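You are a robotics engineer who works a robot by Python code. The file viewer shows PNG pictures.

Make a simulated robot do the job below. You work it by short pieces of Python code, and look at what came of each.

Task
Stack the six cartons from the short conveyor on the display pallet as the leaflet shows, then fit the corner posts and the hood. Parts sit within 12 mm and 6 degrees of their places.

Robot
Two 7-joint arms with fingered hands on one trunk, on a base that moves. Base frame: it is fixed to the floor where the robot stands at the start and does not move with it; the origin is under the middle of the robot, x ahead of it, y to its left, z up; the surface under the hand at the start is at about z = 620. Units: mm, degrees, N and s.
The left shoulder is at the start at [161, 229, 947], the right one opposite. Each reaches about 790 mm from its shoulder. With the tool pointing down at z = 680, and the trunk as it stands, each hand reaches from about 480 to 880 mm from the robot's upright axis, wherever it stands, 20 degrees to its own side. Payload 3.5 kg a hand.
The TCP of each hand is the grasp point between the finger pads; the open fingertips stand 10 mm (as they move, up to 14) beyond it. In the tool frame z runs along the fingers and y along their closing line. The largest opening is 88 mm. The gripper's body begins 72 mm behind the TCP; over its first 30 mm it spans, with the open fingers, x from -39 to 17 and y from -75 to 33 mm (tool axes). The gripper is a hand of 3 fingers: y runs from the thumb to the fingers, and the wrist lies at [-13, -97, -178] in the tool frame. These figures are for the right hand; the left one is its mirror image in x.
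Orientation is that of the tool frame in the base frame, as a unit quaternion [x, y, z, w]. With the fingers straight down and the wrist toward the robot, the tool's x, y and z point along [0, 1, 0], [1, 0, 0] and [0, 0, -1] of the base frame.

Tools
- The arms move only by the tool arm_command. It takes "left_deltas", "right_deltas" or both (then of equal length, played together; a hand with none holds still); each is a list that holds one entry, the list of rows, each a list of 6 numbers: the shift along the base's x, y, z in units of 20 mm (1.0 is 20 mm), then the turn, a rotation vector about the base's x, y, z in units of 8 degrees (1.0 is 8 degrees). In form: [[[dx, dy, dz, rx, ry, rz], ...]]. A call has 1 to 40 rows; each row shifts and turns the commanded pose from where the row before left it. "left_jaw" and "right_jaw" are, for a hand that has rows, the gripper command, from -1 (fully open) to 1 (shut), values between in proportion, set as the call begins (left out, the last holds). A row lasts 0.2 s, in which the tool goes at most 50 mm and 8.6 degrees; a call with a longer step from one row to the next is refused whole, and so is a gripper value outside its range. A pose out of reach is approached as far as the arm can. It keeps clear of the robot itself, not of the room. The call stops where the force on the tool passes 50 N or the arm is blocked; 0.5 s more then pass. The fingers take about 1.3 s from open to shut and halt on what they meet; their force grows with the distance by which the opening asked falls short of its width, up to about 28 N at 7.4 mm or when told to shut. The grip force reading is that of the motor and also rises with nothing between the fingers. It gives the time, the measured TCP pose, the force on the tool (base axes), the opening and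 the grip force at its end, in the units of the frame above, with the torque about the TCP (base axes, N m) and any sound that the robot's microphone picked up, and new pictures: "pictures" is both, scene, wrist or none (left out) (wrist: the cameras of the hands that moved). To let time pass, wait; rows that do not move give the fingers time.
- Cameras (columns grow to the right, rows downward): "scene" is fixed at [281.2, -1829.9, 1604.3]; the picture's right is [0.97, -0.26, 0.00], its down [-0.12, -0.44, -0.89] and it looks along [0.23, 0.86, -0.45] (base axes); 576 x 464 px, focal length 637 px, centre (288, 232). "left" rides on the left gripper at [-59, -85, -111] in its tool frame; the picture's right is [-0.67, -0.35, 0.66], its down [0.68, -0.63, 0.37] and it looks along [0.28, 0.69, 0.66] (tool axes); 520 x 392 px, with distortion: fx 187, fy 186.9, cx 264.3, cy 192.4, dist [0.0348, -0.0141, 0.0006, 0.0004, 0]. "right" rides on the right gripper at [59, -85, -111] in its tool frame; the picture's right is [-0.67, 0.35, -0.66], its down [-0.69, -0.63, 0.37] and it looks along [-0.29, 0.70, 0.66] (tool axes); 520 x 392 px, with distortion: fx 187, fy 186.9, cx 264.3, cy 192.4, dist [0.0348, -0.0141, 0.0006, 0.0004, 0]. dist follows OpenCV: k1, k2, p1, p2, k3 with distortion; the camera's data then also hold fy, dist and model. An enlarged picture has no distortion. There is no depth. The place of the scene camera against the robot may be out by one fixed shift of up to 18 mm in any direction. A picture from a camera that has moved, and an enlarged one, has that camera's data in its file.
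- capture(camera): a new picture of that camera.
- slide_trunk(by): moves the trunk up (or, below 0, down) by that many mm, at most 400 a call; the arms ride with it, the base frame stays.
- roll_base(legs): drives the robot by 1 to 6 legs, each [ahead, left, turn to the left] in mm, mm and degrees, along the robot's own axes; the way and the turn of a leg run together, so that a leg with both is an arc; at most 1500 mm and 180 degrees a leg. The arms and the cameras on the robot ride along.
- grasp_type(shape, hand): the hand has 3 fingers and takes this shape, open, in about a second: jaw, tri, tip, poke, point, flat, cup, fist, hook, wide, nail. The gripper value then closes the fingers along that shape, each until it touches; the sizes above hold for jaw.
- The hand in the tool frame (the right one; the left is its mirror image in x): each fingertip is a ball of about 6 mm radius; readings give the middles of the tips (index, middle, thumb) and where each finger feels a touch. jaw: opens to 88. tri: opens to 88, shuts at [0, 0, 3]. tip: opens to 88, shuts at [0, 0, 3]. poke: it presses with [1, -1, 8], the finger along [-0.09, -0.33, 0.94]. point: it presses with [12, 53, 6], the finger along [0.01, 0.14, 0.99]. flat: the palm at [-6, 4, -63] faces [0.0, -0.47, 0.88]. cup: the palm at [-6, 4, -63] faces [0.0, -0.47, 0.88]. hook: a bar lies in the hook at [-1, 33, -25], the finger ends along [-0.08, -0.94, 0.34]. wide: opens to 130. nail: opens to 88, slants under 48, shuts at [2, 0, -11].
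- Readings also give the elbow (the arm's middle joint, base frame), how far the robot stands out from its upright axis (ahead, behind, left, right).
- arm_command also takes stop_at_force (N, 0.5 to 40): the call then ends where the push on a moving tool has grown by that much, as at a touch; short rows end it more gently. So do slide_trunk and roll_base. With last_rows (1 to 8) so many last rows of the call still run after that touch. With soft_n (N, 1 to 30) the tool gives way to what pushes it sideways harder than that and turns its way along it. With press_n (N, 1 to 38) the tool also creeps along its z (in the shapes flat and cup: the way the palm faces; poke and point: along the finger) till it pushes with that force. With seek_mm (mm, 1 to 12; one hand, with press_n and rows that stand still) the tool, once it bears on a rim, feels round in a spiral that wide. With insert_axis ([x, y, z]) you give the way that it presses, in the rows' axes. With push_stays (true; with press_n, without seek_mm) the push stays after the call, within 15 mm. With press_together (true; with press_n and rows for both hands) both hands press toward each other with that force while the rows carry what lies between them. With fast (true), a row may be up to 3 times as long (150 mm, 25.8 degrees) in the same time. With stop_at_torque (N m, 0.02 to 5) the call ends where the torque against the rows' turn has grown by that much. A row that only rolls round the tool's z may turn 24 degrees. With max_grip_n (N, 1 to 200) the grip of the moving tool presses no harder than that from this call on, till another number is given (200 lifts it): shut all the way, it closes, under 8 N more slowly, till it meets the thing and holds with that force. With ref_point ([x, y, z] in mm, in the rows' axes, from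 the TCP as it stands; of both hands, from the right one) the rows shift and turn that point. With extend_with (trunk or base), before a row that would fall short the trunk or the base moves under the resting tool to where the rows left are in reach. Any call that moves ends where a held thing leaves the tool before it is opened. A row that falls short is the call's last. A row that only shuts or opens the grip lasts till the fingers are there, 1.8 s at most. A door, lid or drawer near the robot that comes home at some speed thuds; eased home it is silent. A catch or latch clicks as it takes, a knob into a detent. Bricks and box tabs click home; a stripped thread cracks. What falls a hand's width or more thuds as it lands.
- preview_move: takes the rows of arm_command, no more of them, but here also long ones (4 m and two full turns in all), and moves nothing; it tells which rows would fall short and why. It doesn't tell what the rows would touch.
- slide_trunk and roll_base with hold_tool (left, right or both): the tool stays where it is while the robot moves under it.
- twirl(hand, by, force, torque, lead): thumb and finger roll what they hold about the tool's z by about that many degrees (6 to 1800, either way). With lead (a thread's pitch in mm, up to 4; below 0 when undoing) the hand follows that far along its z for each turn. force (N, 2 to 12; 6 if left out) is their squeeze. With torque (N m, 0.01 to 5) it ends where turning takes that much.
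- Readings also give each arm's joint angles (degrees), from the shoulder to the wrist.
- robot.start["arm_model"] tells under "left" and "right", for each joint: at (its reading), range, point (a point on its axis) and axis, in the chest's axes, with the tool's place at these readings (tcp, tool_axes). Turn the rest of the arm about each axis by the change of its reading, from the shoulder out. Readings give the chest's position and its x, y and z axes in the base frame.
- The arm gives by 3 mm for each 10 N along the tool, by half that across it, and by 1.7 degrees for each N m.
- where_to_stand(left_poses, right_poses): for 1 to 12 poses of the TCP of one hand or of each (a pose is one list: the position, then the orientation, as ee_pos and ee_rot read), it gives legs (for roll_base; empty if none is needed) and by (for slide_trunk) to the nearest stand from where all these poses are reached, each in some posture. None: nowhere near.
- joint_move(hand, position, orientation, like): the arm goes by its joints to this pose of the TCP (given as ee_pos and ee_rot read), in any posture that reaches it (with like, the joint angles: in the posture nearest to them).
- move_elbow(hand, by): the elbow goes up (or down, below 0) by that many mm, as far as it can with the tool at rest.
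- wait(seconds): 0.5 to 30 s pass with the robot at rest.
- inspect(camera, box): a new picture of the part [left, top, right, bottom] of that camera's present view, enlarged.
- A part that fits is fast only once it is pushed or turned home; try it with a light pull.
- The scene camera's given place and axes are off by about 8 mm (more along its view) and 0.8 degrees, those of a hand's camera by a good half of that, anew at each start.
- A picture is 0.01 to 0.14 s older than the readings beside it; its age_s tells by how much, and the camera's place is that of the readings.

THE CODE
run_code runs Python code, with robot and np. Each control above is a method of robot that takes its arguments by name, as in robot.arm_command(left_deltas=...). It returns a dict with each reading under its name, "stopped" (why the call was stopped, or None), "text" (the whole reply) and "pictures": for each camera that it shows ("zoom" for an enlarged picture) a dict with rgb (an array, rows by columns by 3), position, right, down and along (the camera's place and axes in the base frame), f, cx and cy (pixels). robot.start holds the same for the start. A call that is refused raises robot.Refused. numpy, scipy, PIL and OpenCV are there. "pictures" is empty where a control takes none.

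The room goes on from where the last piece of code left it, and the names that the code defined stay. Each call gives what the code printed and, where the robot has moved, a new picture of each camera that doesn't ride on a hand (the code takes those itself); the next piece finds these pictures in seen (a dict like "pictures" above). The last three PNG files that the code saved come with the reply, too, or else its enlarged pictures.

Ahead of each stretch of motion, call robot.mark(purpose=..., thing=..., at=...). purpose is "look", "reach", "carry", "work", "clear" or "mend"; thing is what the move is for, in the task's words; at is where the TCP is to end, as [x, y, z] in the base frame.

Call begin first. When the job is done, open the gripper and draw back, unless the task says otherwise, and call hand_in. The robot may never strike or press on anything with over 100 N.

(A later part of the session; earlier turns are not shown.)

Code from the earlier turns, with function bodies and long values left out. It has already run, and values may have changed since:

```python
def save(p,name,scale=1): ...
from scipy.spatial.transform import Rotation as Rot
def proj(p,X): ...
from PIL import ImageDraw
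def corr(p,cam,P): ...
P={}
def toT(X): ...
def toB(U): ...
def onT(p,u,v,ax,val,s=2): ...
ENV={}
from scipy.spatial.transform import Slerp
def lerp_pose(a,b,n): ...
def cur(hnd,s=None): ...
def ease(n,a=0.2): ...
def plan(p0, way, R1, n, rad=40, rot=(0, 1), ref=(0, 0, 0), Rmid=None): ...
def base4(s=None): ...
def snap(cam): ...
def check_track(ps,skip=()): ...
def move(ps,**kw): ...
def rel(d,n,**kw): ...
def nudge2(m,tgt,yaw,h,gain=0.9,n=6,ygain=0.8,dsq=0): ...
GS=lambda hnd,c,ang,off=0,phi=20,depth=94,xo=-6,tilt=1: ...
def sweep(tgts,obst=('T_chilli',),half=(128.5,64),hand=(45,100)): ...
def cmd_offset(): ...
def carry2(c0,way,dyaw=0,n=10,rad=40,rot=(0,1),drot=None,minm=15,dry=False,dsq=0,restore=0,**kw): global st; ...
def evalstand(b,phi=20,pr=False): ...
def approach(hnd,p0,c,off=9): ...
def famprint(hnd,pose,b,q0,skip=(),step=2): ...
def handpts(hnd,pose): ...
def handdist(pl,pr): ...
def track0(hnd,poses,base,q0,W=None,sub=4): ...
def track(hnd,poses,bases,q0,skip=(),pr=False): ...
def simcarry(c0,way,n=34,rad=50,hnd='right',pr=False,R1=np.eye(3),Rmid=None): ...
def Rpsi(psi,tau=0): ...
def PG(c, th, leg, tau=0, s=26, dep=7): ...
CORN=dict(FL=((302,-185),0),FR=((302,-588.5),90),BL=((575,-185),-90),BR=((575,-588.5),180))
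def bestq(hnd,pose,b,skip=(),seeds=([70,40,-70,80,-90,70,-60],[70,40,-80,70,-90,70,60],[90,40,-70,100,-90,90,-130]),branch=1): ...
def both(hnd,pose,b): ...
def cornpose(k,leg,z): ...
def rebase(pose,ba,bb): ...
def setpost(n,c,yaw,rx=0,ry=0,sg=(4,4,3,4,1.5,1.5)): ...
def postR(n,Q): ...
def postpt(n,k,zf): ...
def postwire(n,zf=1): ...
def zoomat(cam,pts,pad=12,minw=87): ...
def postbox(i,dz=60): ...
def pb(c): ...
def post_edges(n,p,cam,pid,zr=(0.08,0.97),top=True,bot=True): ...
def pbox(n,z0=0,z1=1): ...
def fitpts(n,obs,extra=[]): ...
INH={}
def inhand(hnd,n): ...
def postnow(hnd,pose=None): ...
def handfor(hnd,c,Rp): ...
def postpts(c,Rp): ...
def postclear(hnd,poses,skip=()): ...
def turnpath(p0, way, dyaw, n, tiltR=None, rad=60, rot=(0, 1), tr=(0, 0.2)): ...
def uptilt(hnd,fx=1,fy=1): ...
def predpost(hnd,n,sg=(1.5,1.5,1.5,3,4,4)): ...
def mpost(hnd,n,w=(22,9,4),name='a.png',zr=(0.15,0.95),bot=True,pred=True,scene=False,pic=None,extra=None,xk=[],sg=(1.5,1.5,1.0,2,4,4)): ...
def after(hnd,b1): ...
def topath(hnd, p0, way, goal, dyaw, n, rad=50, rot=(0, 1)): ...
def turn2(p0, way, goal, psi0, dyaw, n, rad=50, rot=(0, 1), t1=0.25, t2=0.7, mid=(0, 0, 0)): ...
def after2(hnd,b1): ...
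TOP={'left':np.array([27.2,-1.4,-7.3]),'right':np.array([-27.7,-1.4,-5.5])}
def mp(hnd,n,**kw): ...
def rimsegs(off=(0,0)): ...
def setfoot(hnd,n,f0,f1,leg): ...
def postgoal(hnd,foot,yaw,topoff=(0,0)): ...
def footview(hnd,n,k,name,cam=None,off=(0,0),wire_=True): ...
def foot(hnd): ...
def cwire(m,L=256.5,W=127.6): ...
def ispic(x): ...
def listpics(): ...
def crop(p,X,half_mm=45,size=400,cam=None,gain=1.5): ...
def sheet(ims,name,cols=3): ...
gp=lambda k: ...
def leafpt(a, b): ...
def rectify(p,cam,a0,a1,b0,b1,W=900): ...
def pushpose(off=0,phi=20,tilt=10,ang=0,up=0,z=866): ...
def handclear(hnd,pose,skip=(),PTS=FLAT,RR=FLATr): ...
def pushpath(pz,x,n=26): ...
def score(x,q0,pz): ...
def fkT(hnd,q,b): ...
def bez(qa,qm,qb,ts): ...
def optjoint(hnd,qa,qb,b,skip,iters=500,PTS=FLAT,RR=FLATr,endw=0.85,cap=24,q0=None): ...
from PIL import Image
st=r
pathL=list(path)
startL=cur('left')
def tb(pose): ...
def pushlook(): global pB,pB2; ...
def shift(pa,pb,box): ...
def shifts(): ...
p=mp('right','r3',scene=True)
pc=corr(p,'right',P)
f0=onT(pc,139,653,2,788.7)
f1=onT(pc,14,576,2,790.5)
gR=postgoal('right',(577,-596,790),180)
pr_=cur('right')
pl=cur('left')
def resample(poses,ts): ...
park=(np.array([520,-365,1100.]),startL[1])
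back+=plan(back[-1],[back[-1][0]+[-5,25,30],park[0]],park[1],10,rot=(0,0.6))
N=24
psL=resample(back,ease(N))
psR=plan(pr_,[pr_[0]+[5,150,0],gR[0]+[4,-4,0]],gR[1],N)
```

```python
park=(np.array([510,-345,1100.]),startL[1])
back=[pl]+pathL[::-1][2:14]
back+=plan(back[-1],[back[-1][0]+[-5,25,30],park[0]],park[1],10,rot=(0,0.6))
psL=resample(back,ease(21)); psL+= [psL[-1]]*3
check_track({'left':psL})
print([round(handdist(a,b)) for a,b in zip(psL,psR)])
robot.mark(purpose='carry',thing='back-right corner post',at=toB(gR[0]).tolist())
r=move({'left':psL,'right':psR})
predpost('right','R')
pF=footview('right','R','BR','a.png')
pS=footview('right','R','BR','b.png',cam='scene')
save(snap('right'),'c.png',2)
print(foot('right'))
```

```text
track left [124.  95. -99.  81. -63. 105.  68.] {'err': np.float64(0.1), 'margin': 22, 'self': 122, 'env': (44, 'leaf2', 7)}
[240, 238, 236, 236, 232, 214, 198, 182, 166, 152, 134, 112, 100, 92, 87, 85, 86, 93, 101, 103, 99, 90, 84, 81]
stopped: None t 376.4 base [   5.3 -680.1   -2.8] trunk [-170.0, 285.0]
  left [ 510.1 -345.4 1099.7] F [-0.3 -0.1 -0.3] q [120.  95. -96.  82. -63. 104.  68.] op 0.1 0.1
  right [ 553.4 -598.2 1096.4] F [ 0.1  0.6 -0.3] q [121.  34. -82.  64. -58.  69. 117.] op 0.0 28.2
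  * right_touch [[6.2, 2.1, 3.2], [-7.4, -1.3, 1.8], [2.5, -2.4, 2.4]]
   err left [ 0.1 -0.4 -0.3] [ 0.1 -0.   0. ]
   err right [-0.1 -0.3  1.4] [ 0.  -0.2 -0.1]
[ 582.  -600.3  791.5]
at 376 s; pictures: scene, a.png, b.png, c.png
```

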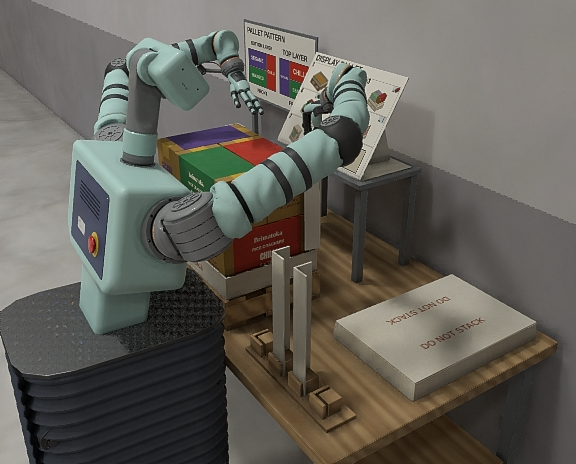

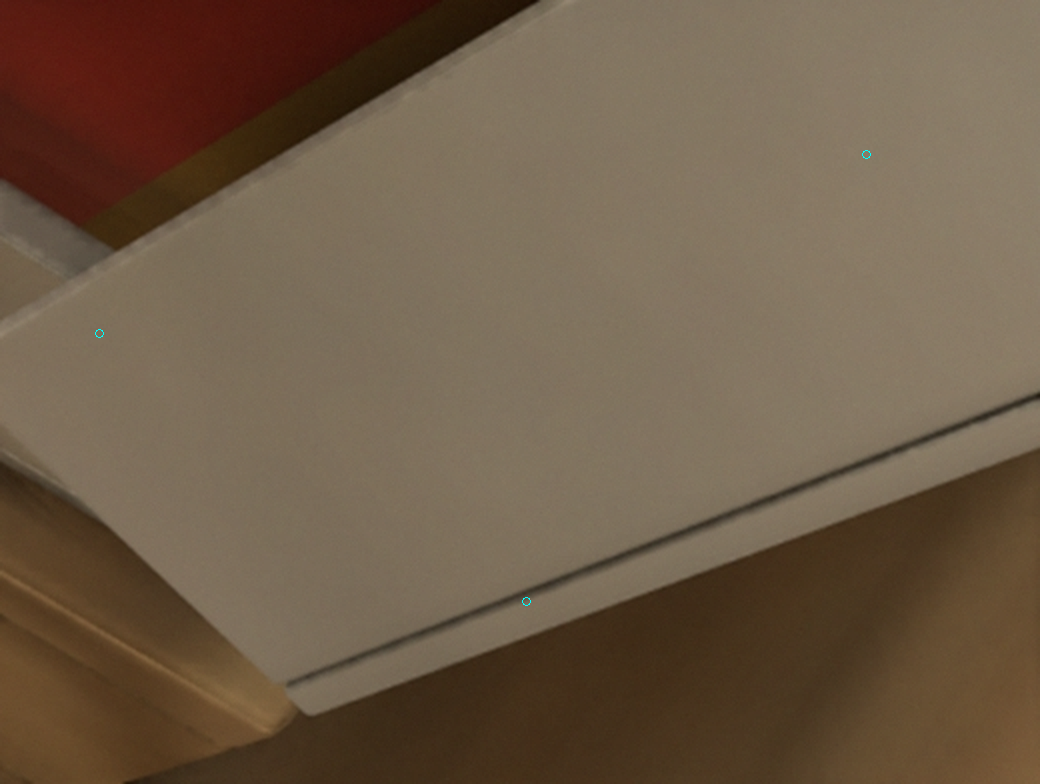

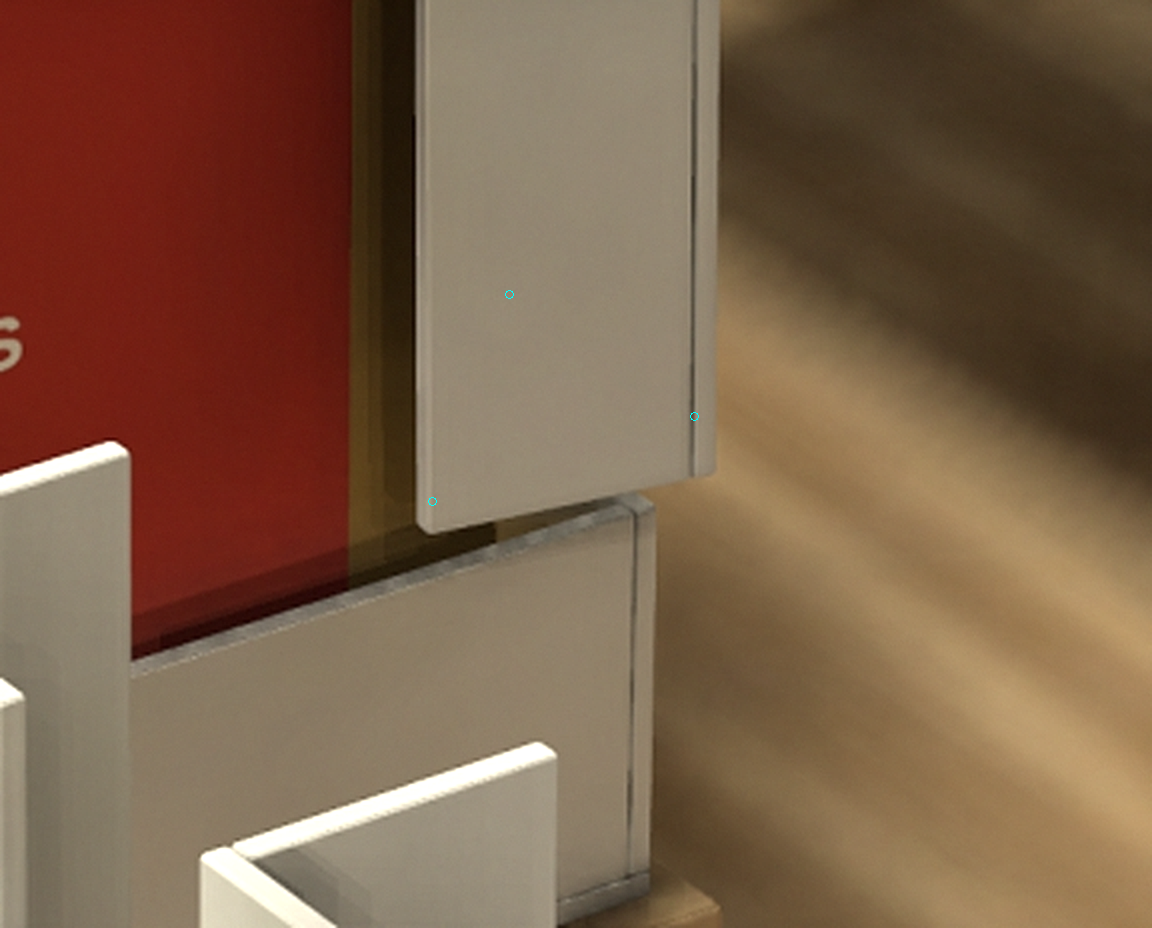

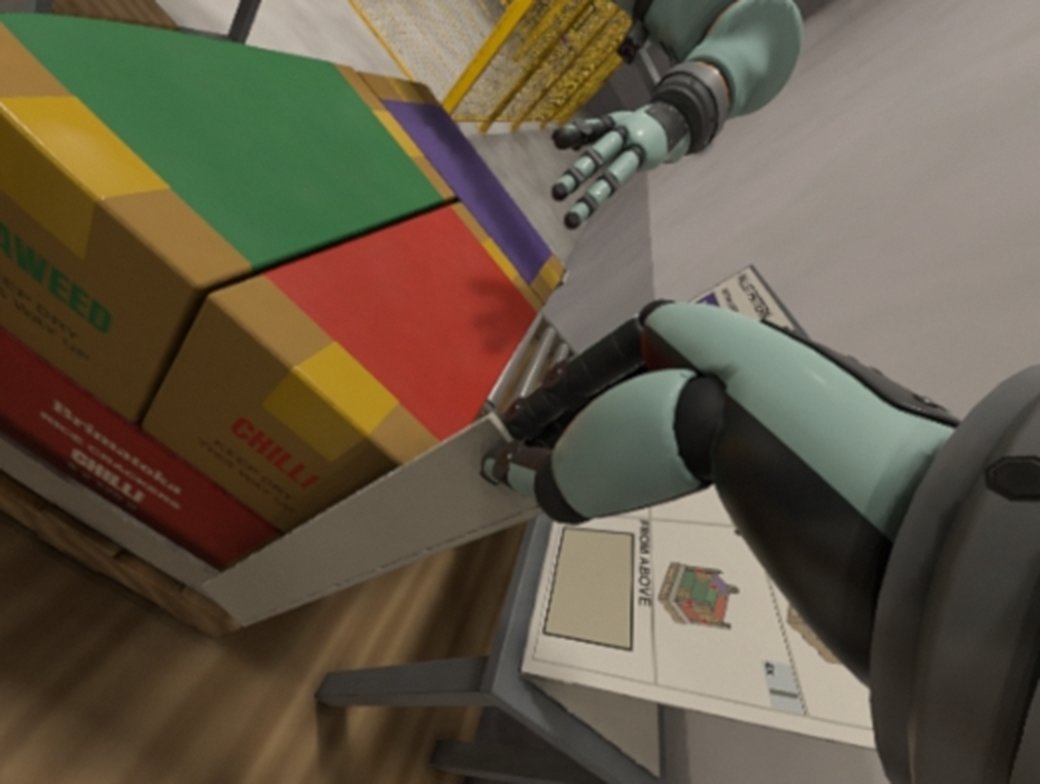

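```python
p=zoomat('right',pbox('R'),pad=22); save(p,'a.png',2)
pF=zoomat('right',pbox('R',0.93,1)+[np.array([590,-620,775.]),np.array([510,-620,775.]),np.array([510,-580,775.])],pad=4,minw=70)
Image.fromarray(np.clip(pF['rgb']*1.5,0,255).astype('uint8')).resize((1040,784),Image.LANCZOS).save('b.png')
pL=zoomat('left',pbox('R',0,0.25),pad=20); save(pL,'c.png',2)
print(st['right_fingertips'])
```

```text
[[4.8, 5.2, 3.8], [-9.1, 2.0, 1.6], [1.2, -6.0, 1.9]]
at 376 s; pictures: a.png, b.png, c.png
```

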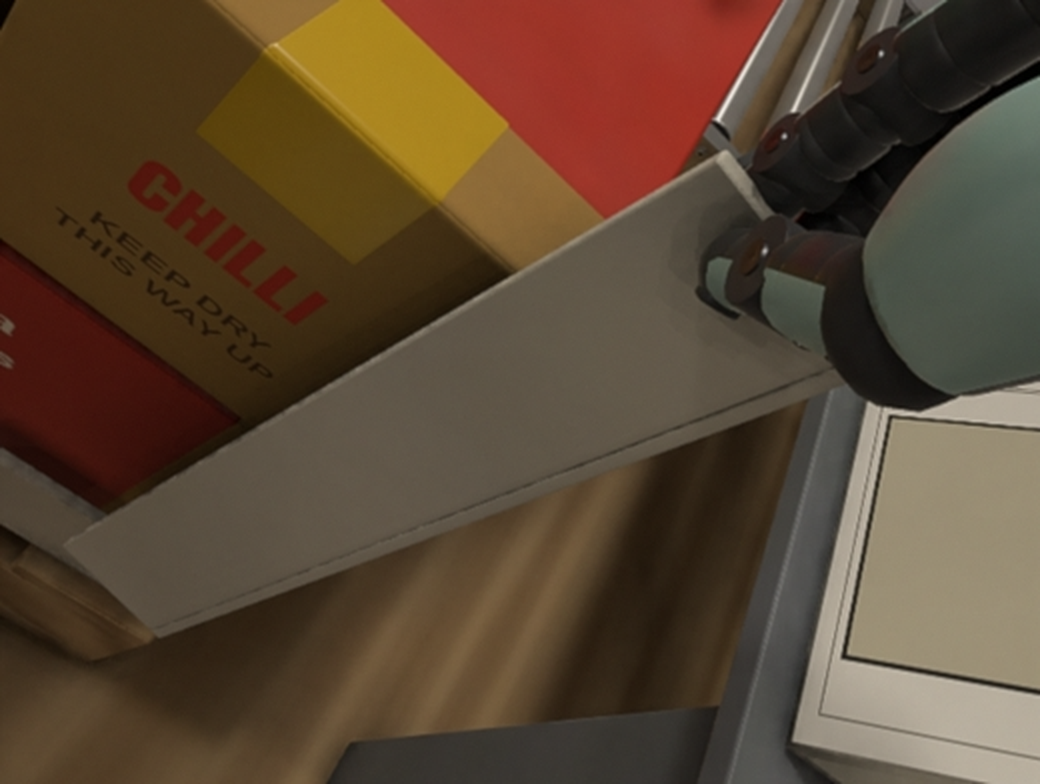

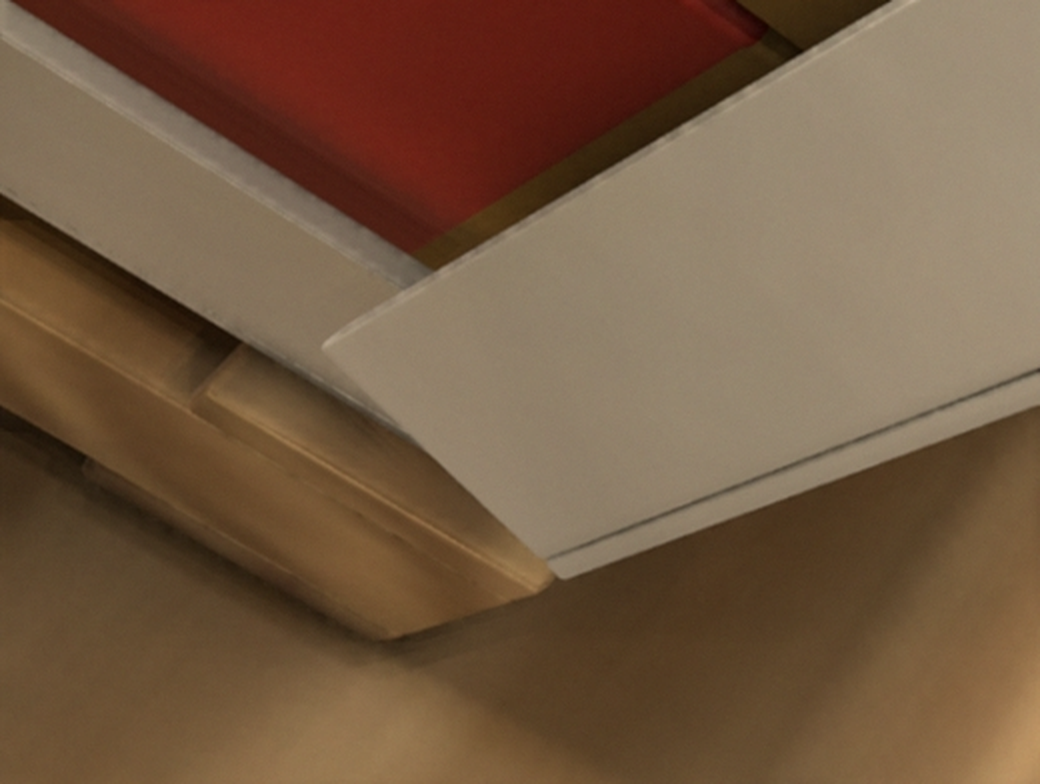

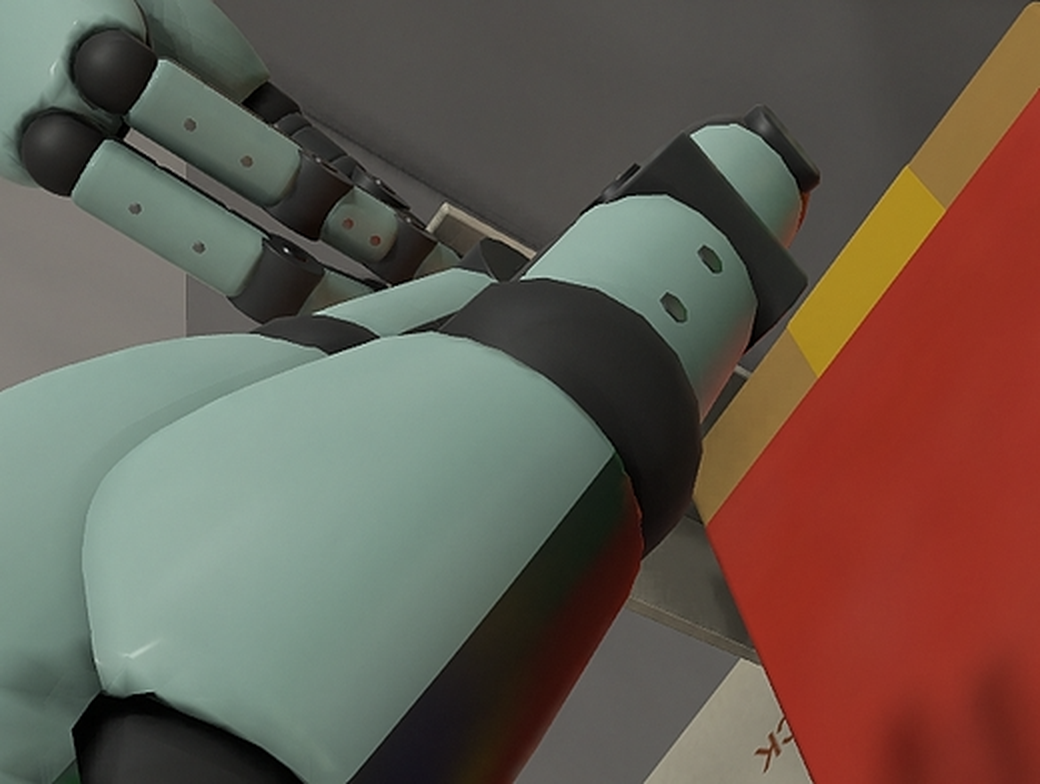

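```python
pc=corr(pF,'right',P)
f0=onT(pc,563,580,2,791.5); f1=onT(pc,322,347,2,791.5); print(f0,f1,np.linalg.norm(f1-f0))
for uv in [(0,0),(430,268),(0,33),(405,287)]: print('rim',uv,onT(pc,*uv,2,775))
print('carton band edge',onT(pc,412,253,1,-585), onT(pc,768,35,2,887))
pr_=cur('right')
pcp=corr(p,'right',P)
print('top leg end', onT(pcp,718,160,2,1101.5), 'pred', toT(postpt('R',5,0)(P)))
pcs=corr(pS,'scene',P)
print('scene rim corner outer',onT(pcs,654,508,2,775),'foot',onT(pcs,716,472,1,f0[1]),onT(pcs,430,535,1,f1[1]))
```

```text
[ 572.8 -615.   791.5] [ 529.3 -607.6  791.5] 44.170875365430945
rim (0, 0) [ 470.  -591.1  775. ]
rim (430, 268) [ 534.  -590.6  775. ]
rim (0, 33) [ 473.2 -594.   775. ]
rim (405, 287) [ 533.3 -593.9  775. ]
carton band edge [ 532.7 -585.   753.9] [ 533.2 -584.   887. ]
top leg end [ 532.9 -597.7 1101.5] pred [ 535.9 -600.3 1102.3]
scene rim corner outer [ 579.5 -594.6  775. ] foot [ 575.  -615.   791.2] [ 531.5 -607.6  791. ]
at 376 s; pictures: none, as the robot has not moved
```

```python
top=np.array([577.3,-605.2,1101.5]); TOP['right']=pr_[1].T@(top-pr_[0]); print(TOP['right'])
setfoot('right','R',f0,f1,'B')
g=postgoal('right',(571,-589.5,783),180,(2,-1.5))
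print(g[0],np.degrees(Rot.from_matrix(Rpsi(90).T@g[1]).as_rotvec()))
check_track({'right':lerp_pose(pr_,g,8)})
robot.mark(purpose='carry',thing='back-right corner post',at=toB(g[0]).tolist())
r=move({'right':plan(pr_,[g[0]],g[1],9)})
def fv(hnd,n,k,du=(20,-65),dv=(-25,15),name='a.png',gain=1.5):
    xy=np.array(CORN[k][0]); predpost(hnd,n)
    p=zoomat(hnd,[np.array([xy[0]+a,xy[1]+b,775.]) for a in du for b in dv],pad=3,minw=50)
    im=Image.fromarray(np.clip(p['rgb']*gain,0,255).astype('uint8')).resize((1040,784),Image.LANCZOS); d=ImageDraw.Draw(im)
    for kk in (0,1,5):
        u,v=proj(corr(p,hnd,P),postpt(n,kk,1)(P))[0]*2; d.ellipse([u-3,v-3,u+3,v+3],outline=(0,255,255))
    im.save(name); return p
pF=fv('right','R','BR')
pS=footview('right','R','BR','b.png',cam='scene')
p=zoomat('right',pbox('R'),pad=22); save(p,'c.png',2)
print(foot('right'),st['right_fingertips'])
```

```text
[-24.   -6.3  -5.4]
right top [ 577.3 -605.2 1101.5] foot [ 572.8 -615.   790.7] yaw 170.3 lean in hand [-11.3  -2.7   0. ]
[ 548.3 -587.9 1088.9] [-11.9  -1.4 -10.1]
 track right [120.  30. -79.  58. -57.  76. 103.] {'err': np.float64(0.0), 'margin': 48, 'self': 90, 'env': (162, 'T_chilli', 8)}
stopped: None t 378.5 base [   5.3 -680.1   -2.8] trunk [-170.0, 285.0]
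  left [ 510.3 -345.  1099.5] F [ 0.3  0.3 -0.7] q [120.  95. -96.  82. -63. 104.  68.] op 0.1 0.0
  right [ 547.1 -589.  1087.8] F [-0.1 -0.1 -0.9] q [119.  30. -80.  58. -57.  76. 103.] op 0.0 28.7
  * right_touch [[6.1, 2.2, 3.2], [-9.2, 1.0, 2.7], [0.6, -2.7, 1.3]]
   err right [-1.2 -1.  -1.1] [-0.2  0.  -0.3]
[ 569.8 -591.8  781.9] [[4.8, 5.2, 3.8], [-10.0, 4.7, 4.7], [-0.1, -5.0, 0.9]]
at 379 s; pictures: scene, a.png, b.png, c.png
```

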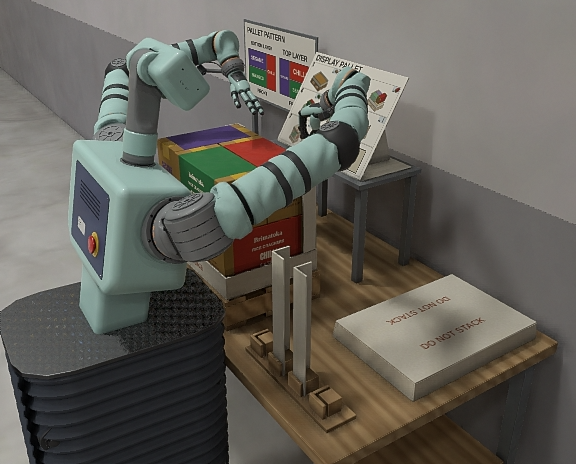

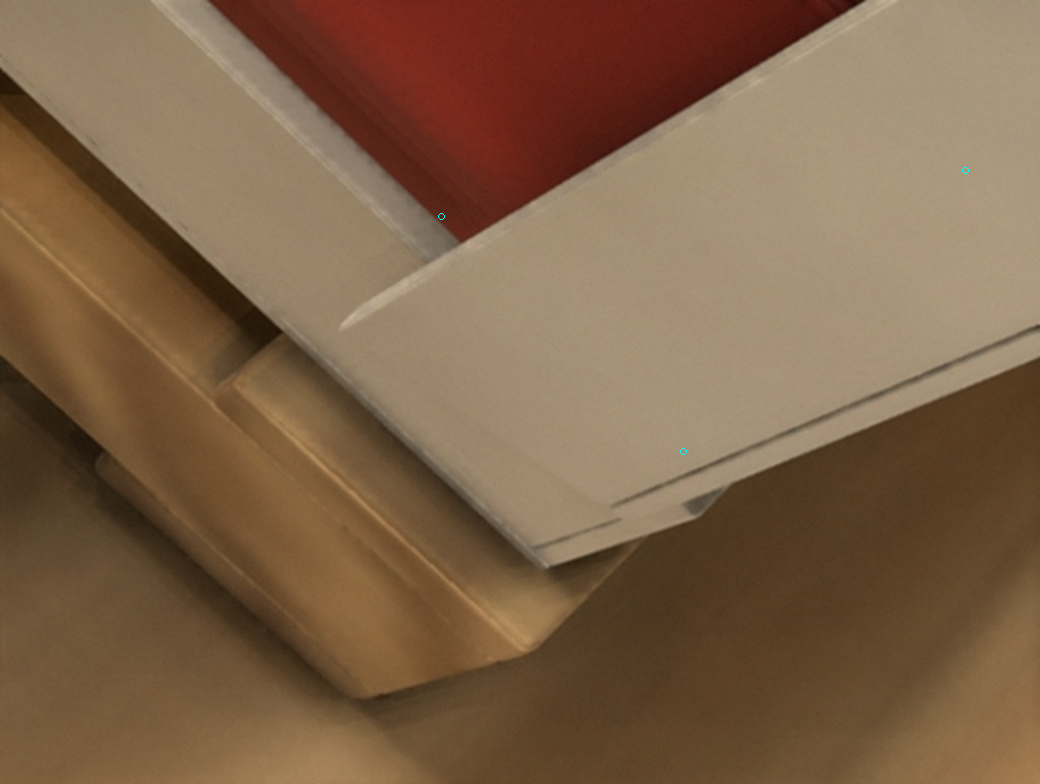

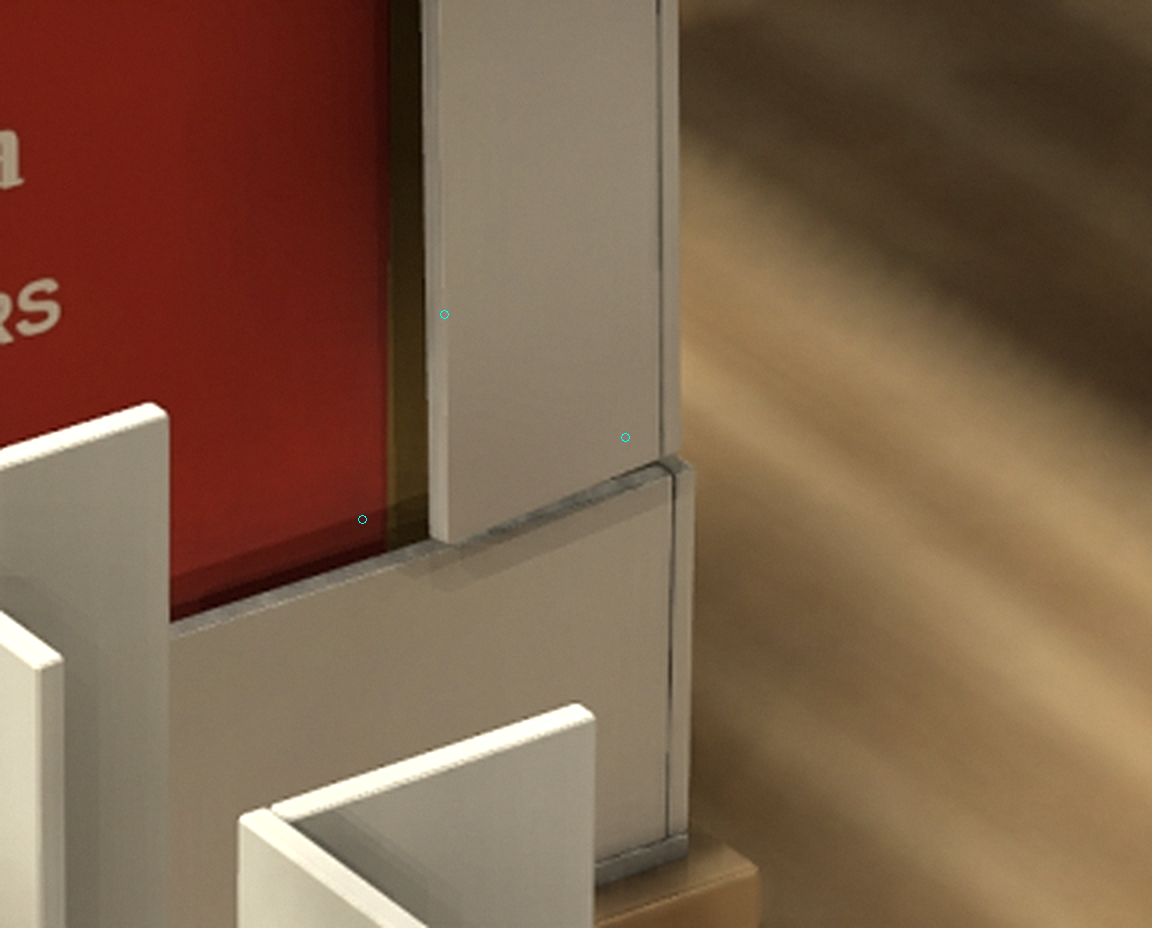

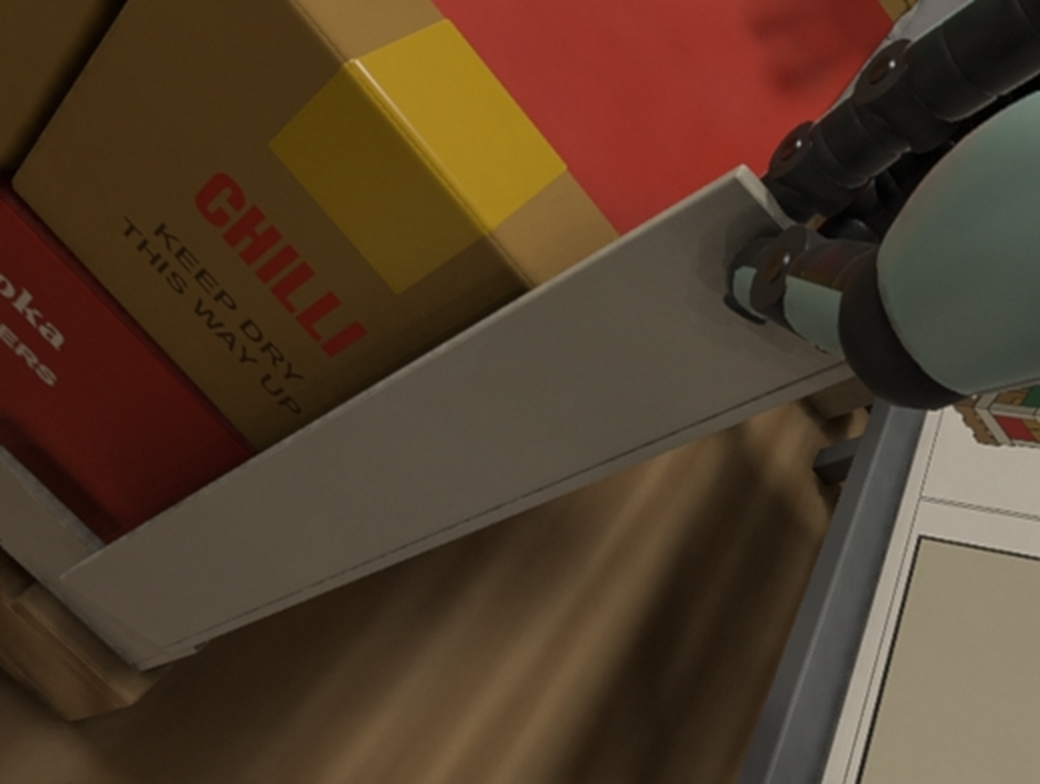

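```python
pc=corr(pF,'right',P)
f0=onT(pc,630,522,2,782); f1=onT(pc,339,329,2,782); print(f0,f1,np.linalg.norm(f1-f0))
for uv in [(207,0),(460,243),(153,0),(430,262),(700,516)]: print('rim',uv,onT(pc,*uv,2,775))
pr_=cur('right')
pcp=corr(p,'right',P)
print('top leg end', onT(pcp,735,175,2,1093.0), 'pred', toT(postpt('R',5,0)(P)))
pcs=corr(pS,'scene',P)
print('scene rim corner outer',onT(pcs,693,467,2,775),'foot',onT(pcs,680,453,1,f0[1]),onT(pcs,448,543,1,f1[1]))
```

```text
[ 571.4 -600.4  782. ] [ 527.6 -605.8  782. ] 44.1358949638194
rim (207, 0) [ 484.2 -590.2  775. ]
rim (460, 243) [ 529.5 -590.3  775. ]
rim (153, 0) [ 480.3 -593.8  775. ]
rim (430, 262) [ 528.9 -593.7  775. ]
rim (700, 516) [ 578.9 -593.6  775. ]
top leg end [ 528.2 -591.8 1093. ] pred [ 526.8 -591.9 1093.2]
scene rim corner outer [ 580. -594.  775.] foot [ 572.9 -600.4  782.2] [ 529.3 -605.8  783.5]
at 379 s; pictures: none, as the robot has not moved
```

```python
top=np.array([528.2+44.2*np.cos(np.radians(7)),-591.8+44.2*np.sin(np.radians(7)),1093.0]); TOP['right']=pr_[1].T@(top-pr_[0]); print(TOP['right'])
setfoot('right','R',f0,f1,'B')
g=postgoal('right',(571,-583.5,781),180,(2,-7))
print(g[0],np.degrees(Rot.from_matrix(Rpsi(90).T@g[1]).as_rotvec()))
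robot.mark(purpose='carry',thing='back-right corner post',at=toB(g[0]).tolist())
r=move({'right':plan(pr_,[g[0]],g[1],6)})
pF=fv('right','R','BR')
pS=footview('right','R','BR','b.png',cam='scene')
p=zoomat('right',pbox('R'),pad=22); save(p,'c.png',2)
print(foot('right'),st['right_fingertips'])
```

```text
[-25.3  -0.8  -4.4]
right top [ 572.1 -586.4 1093. ] foot [ 571.4 -600.4  782.3] yaw -173.0 lean in hand [-13.9  -2.9   0. ]
[ 547.9 -589.6 1086.7] [-15.4  -2.3  -2.8]
stopped: None t 380.0 base [   5.3 -680.1   -2.8] trunk [-170.0, 285.0]
  left [ 510.1 -345.2 1099.6] F [-0.3  0.   0.5] q [120.  95. -96.  82. -63. 104.  68.] op 0.1 0.1
  right [ 549.7 -589.8 1085.4] F [ 0.3 -0.6 -1.3] q [117.  35. -78.  67. -56.  64. 114.] op 0.0 28.0
  * right_touch [[6.2, 2.3, 3.2], [-9.6, 0.8, 3.3], [0.8, -3.0, 2.3]]
   err right [ 1.9 -0.1 -1.3] [0.1 0.2 0.4]
[ 571.9 -582.8  779.6] [[4.8, 5.2, 3.8], [-10.0, 4.7, 4.7], [-0.1, -5.0, 0.9]]
at 380 s; pictures: scene, a.png, b.png, c.png
```

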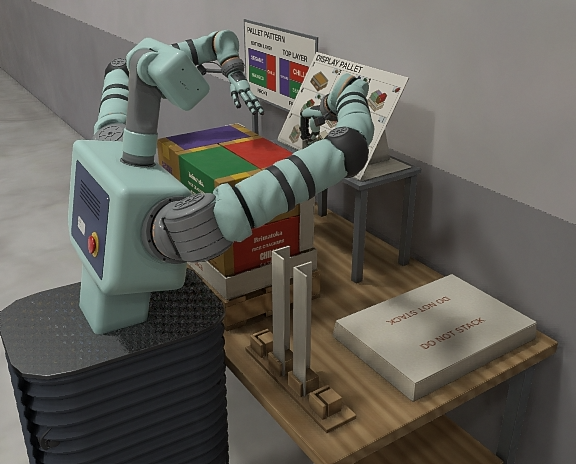

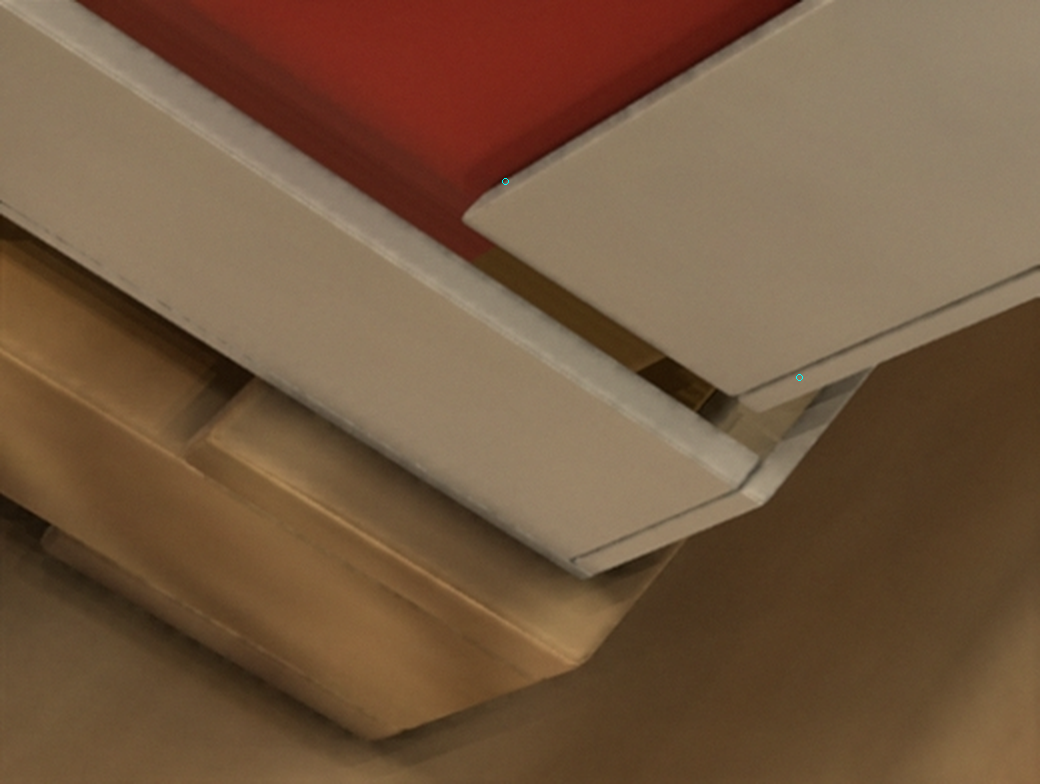

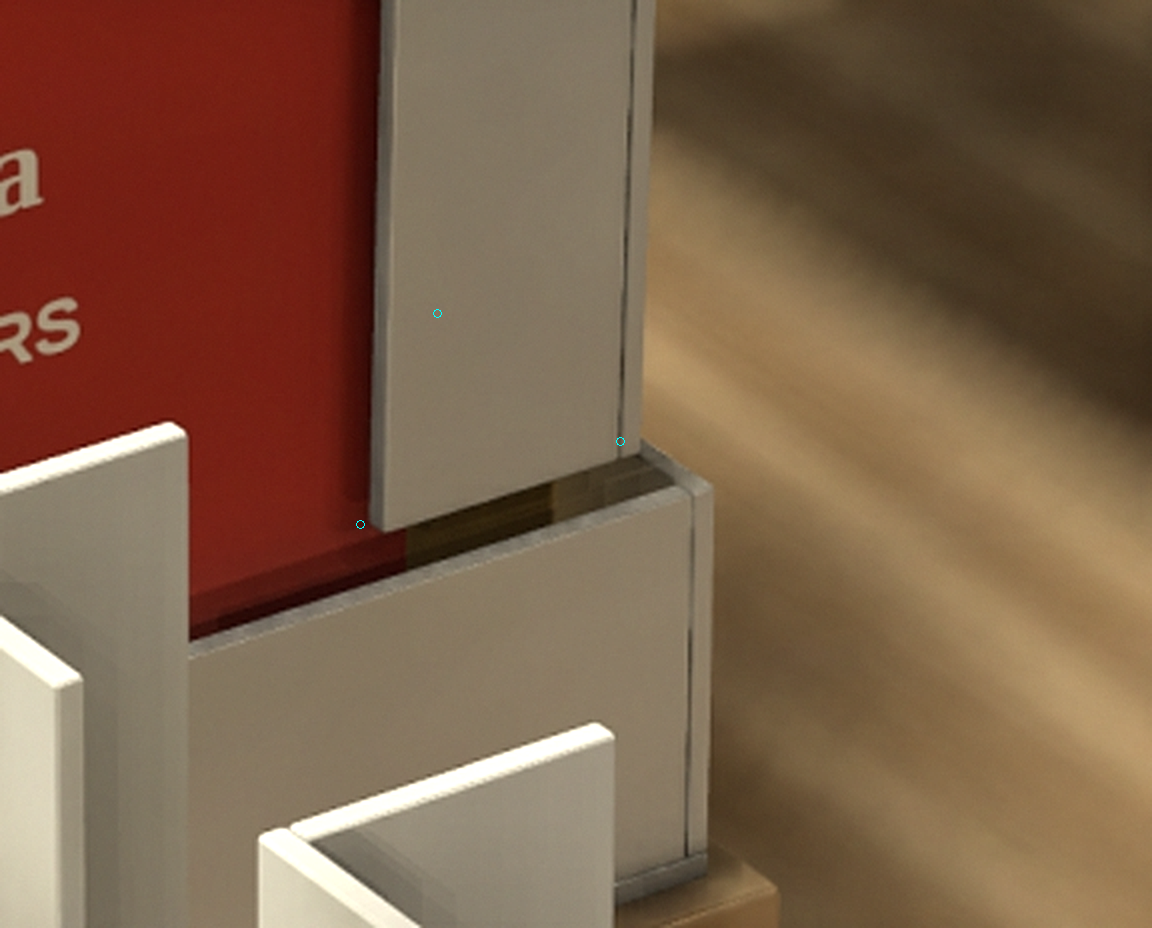

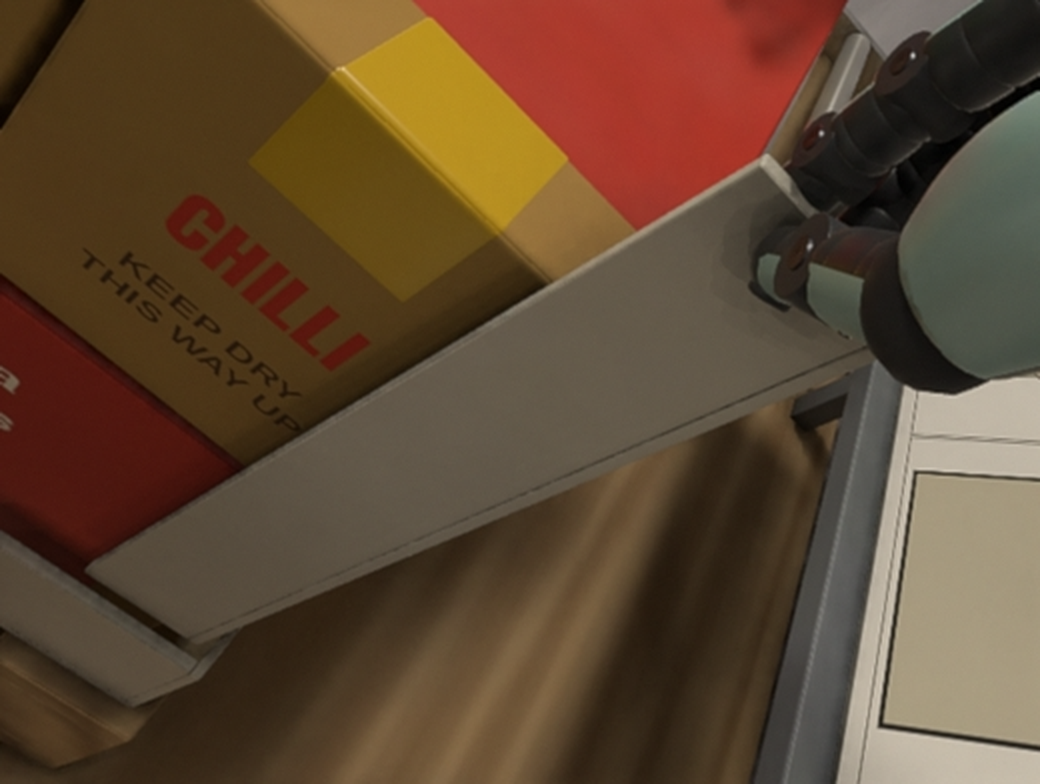

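```python
pc=corr(pF,'right',P)
f0=onT(pc,757,413,2,779.7); f1=onT(pc,461,218,2,779.7); print(f0,f1,np.linalg.norm(f1-f0))
for uv in [(75,0),(470,262),(762,458)]: print('rim',uv,onT(pc,*uv,2,775))
pr_=cur('right')
robot.mark(purpose='carry',thing='back-right corner post',at=toB(pr_[0]+[0,0,-28]).tolist())
r=rel({'right':(0,0,-28)},6,stop_at_force=3)
pF=fv('right','R','BR')
pS=footview('right','R','BR','b.png',cam='scene')
print(foot('right'),st['right_fingertips'])
```

```text
[ 570.5 -587.9  779.7] [ 526.2 -588.1  779.7] 44.29170001197928
rim (75, 0) [ 476.8 -589.6  775. ]
rim (470, 262) [ 531.3 -589.7  775. ]
rim (762, 458) [ 575.7 -590.   775. ]
stopped: None t 381.7 base [   5.3 -680.1   -2.8] trunk [-170.0, 285.0]
  left [ 510.2 -345.2 1099.6] F [-0.4  1.2  0. ] q [120.  95. -96.  82. -63. 104.  68.] op 0.1 0.1
  right [ 548.2 -588.3 1058.6] F [ 0.9  0.3 -0.7] q [114.  35. -79.  70. -56.  60. 114.] op 0.0 28.0
  * right_touch [[5.5, 2.6, 3.2], [-9.3, 2.0, 3.1], [0.0, -2.3, 2.2]]
[ 570.3 -581.9  752.8] [[4.9, 4.8, 4.6], [-9.5, 4.7, 2.9], [-0.7, -5.7, 1.7]]
at 382 s; pictures: scene, a.png, b.png
```

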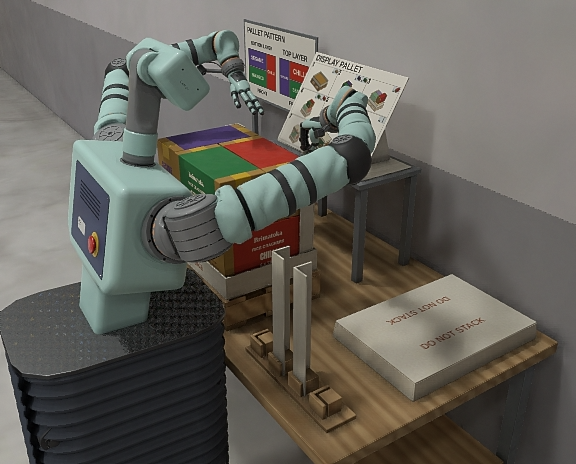

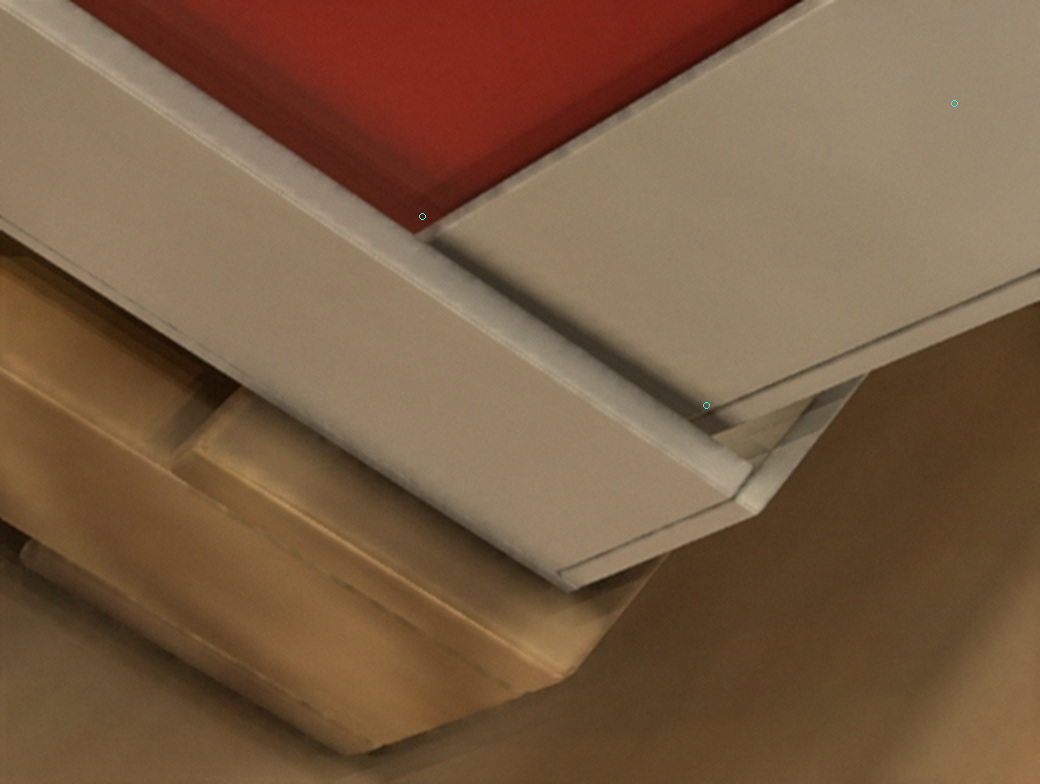

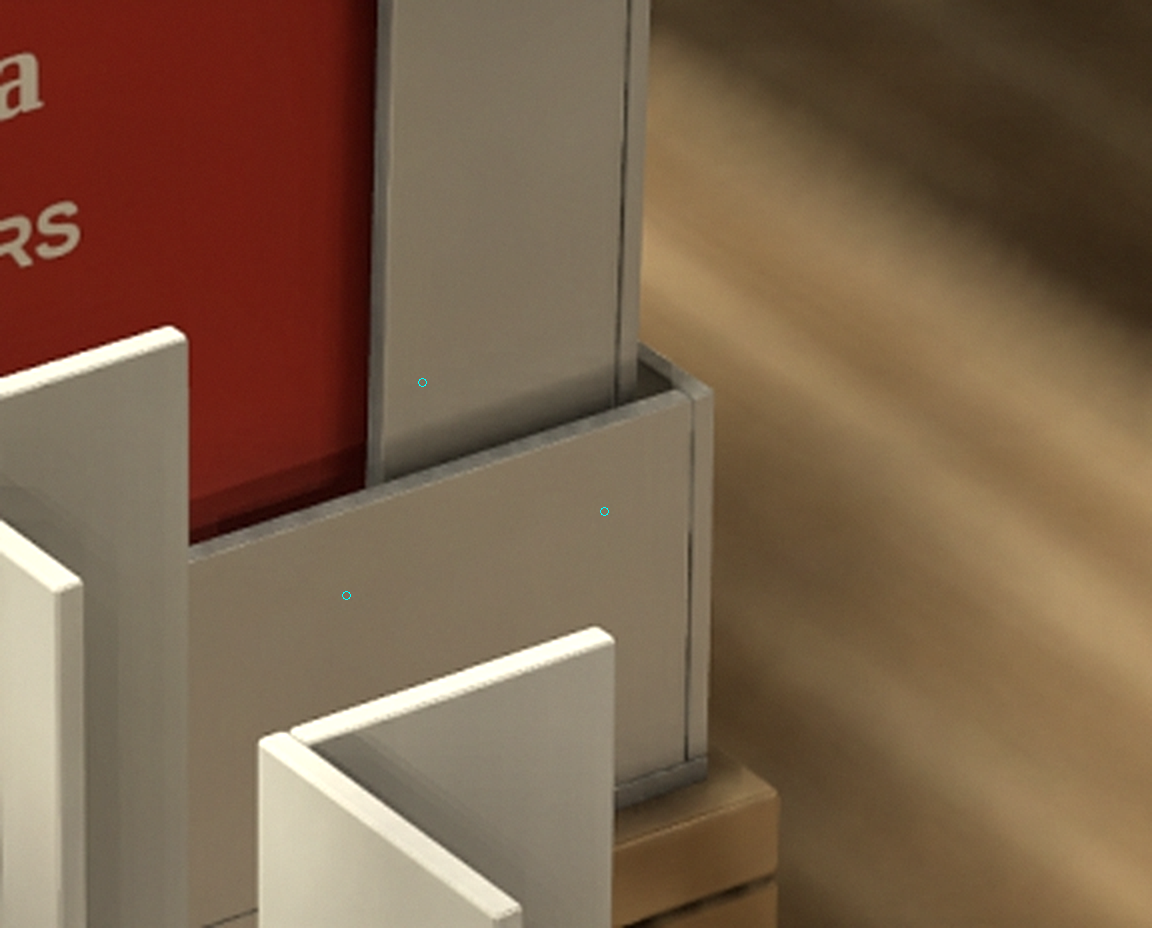

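```python
pc=corr(pF,'right',P)
for uv in [(75,0),(415,233),(712,436),(752,466)]: print('rim',uv,onT(pc,*uv,2,775))
print(onT(pc,712,436,1,-587.8),onT(pc,1040,299,1,-589))
pr_=cur('right')
setfoot('right','R',np.array([569.7,-587.5,752.8]),np.array([525.5,-587.7,752.8]),'B')
g=postgoal('right',(581,-595,750),180,(-6,6))
print(g[0],np.degrees(Rot.from_matrix(Rpsi(90).T@g[1]).as_rotvec()))
robot.mark(purpose='carry',thing='back-right corner post',at=toB(g[0]).tolist())
r=move({'right':plan(pr_,[g[0]],g[1],5)})
pF=fv('right','R','BR')
pS=footview('right','R','BR','b.png',cam='scene')
print(foot('right'),st['right_fingertips'])
```

```text
rim (75, 0) [ 477.6 -590.1  775. ]
rim (415, 233) [ 524.3 -590.4  775. ]
rim (712, 436) [ 569.  -590.6  775. ]
rim (752, 466) [ 575.5 -590.9  775. ]
[ 571.  -587.8  765.3] [ 571.8 -589.   854.8]
right top [ 573.3 -588.9 1063.7] foot [ 569.7 -587.5  752.7] yaw -179.7 lean in hand [-14.9  -3.1   0. ]
[ 550.  -588.4 1055. ] [-14.   -3.8  -3.3]
stopped: None t 382.9 base [   5.3 -680.1   -2.8] trunk [-170.0, 285.0]
  left [ 510.1 -345.2 1099.6] F [0.7 0.2 0.3] q [120.  95. -96.  82. -63. 104.  68.] op 0.1 0.1
  right [ 551.  -589.3 1054.9] F [-0.3  0.3  0. ] q [115.  35. -80.  71. -58.  59. 115.] op 0.0 27.9
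  * right_touch [[4.4, 1.6, 3.8], [-9.6, 1.3, 3.0], [-0.3, -2.8, 1.5]]
   err right [ 1.  -0.9 -0.1] [ 0.2  0.  -0.2]
[ 581.9 -595.   749.9] [[4.9, 4.8, 4.6], [-9.5, 4.7, 2.9], [-0.7, -5.7, 1.7]]
at 383 s; pictures: scene, a.png, b.png
```

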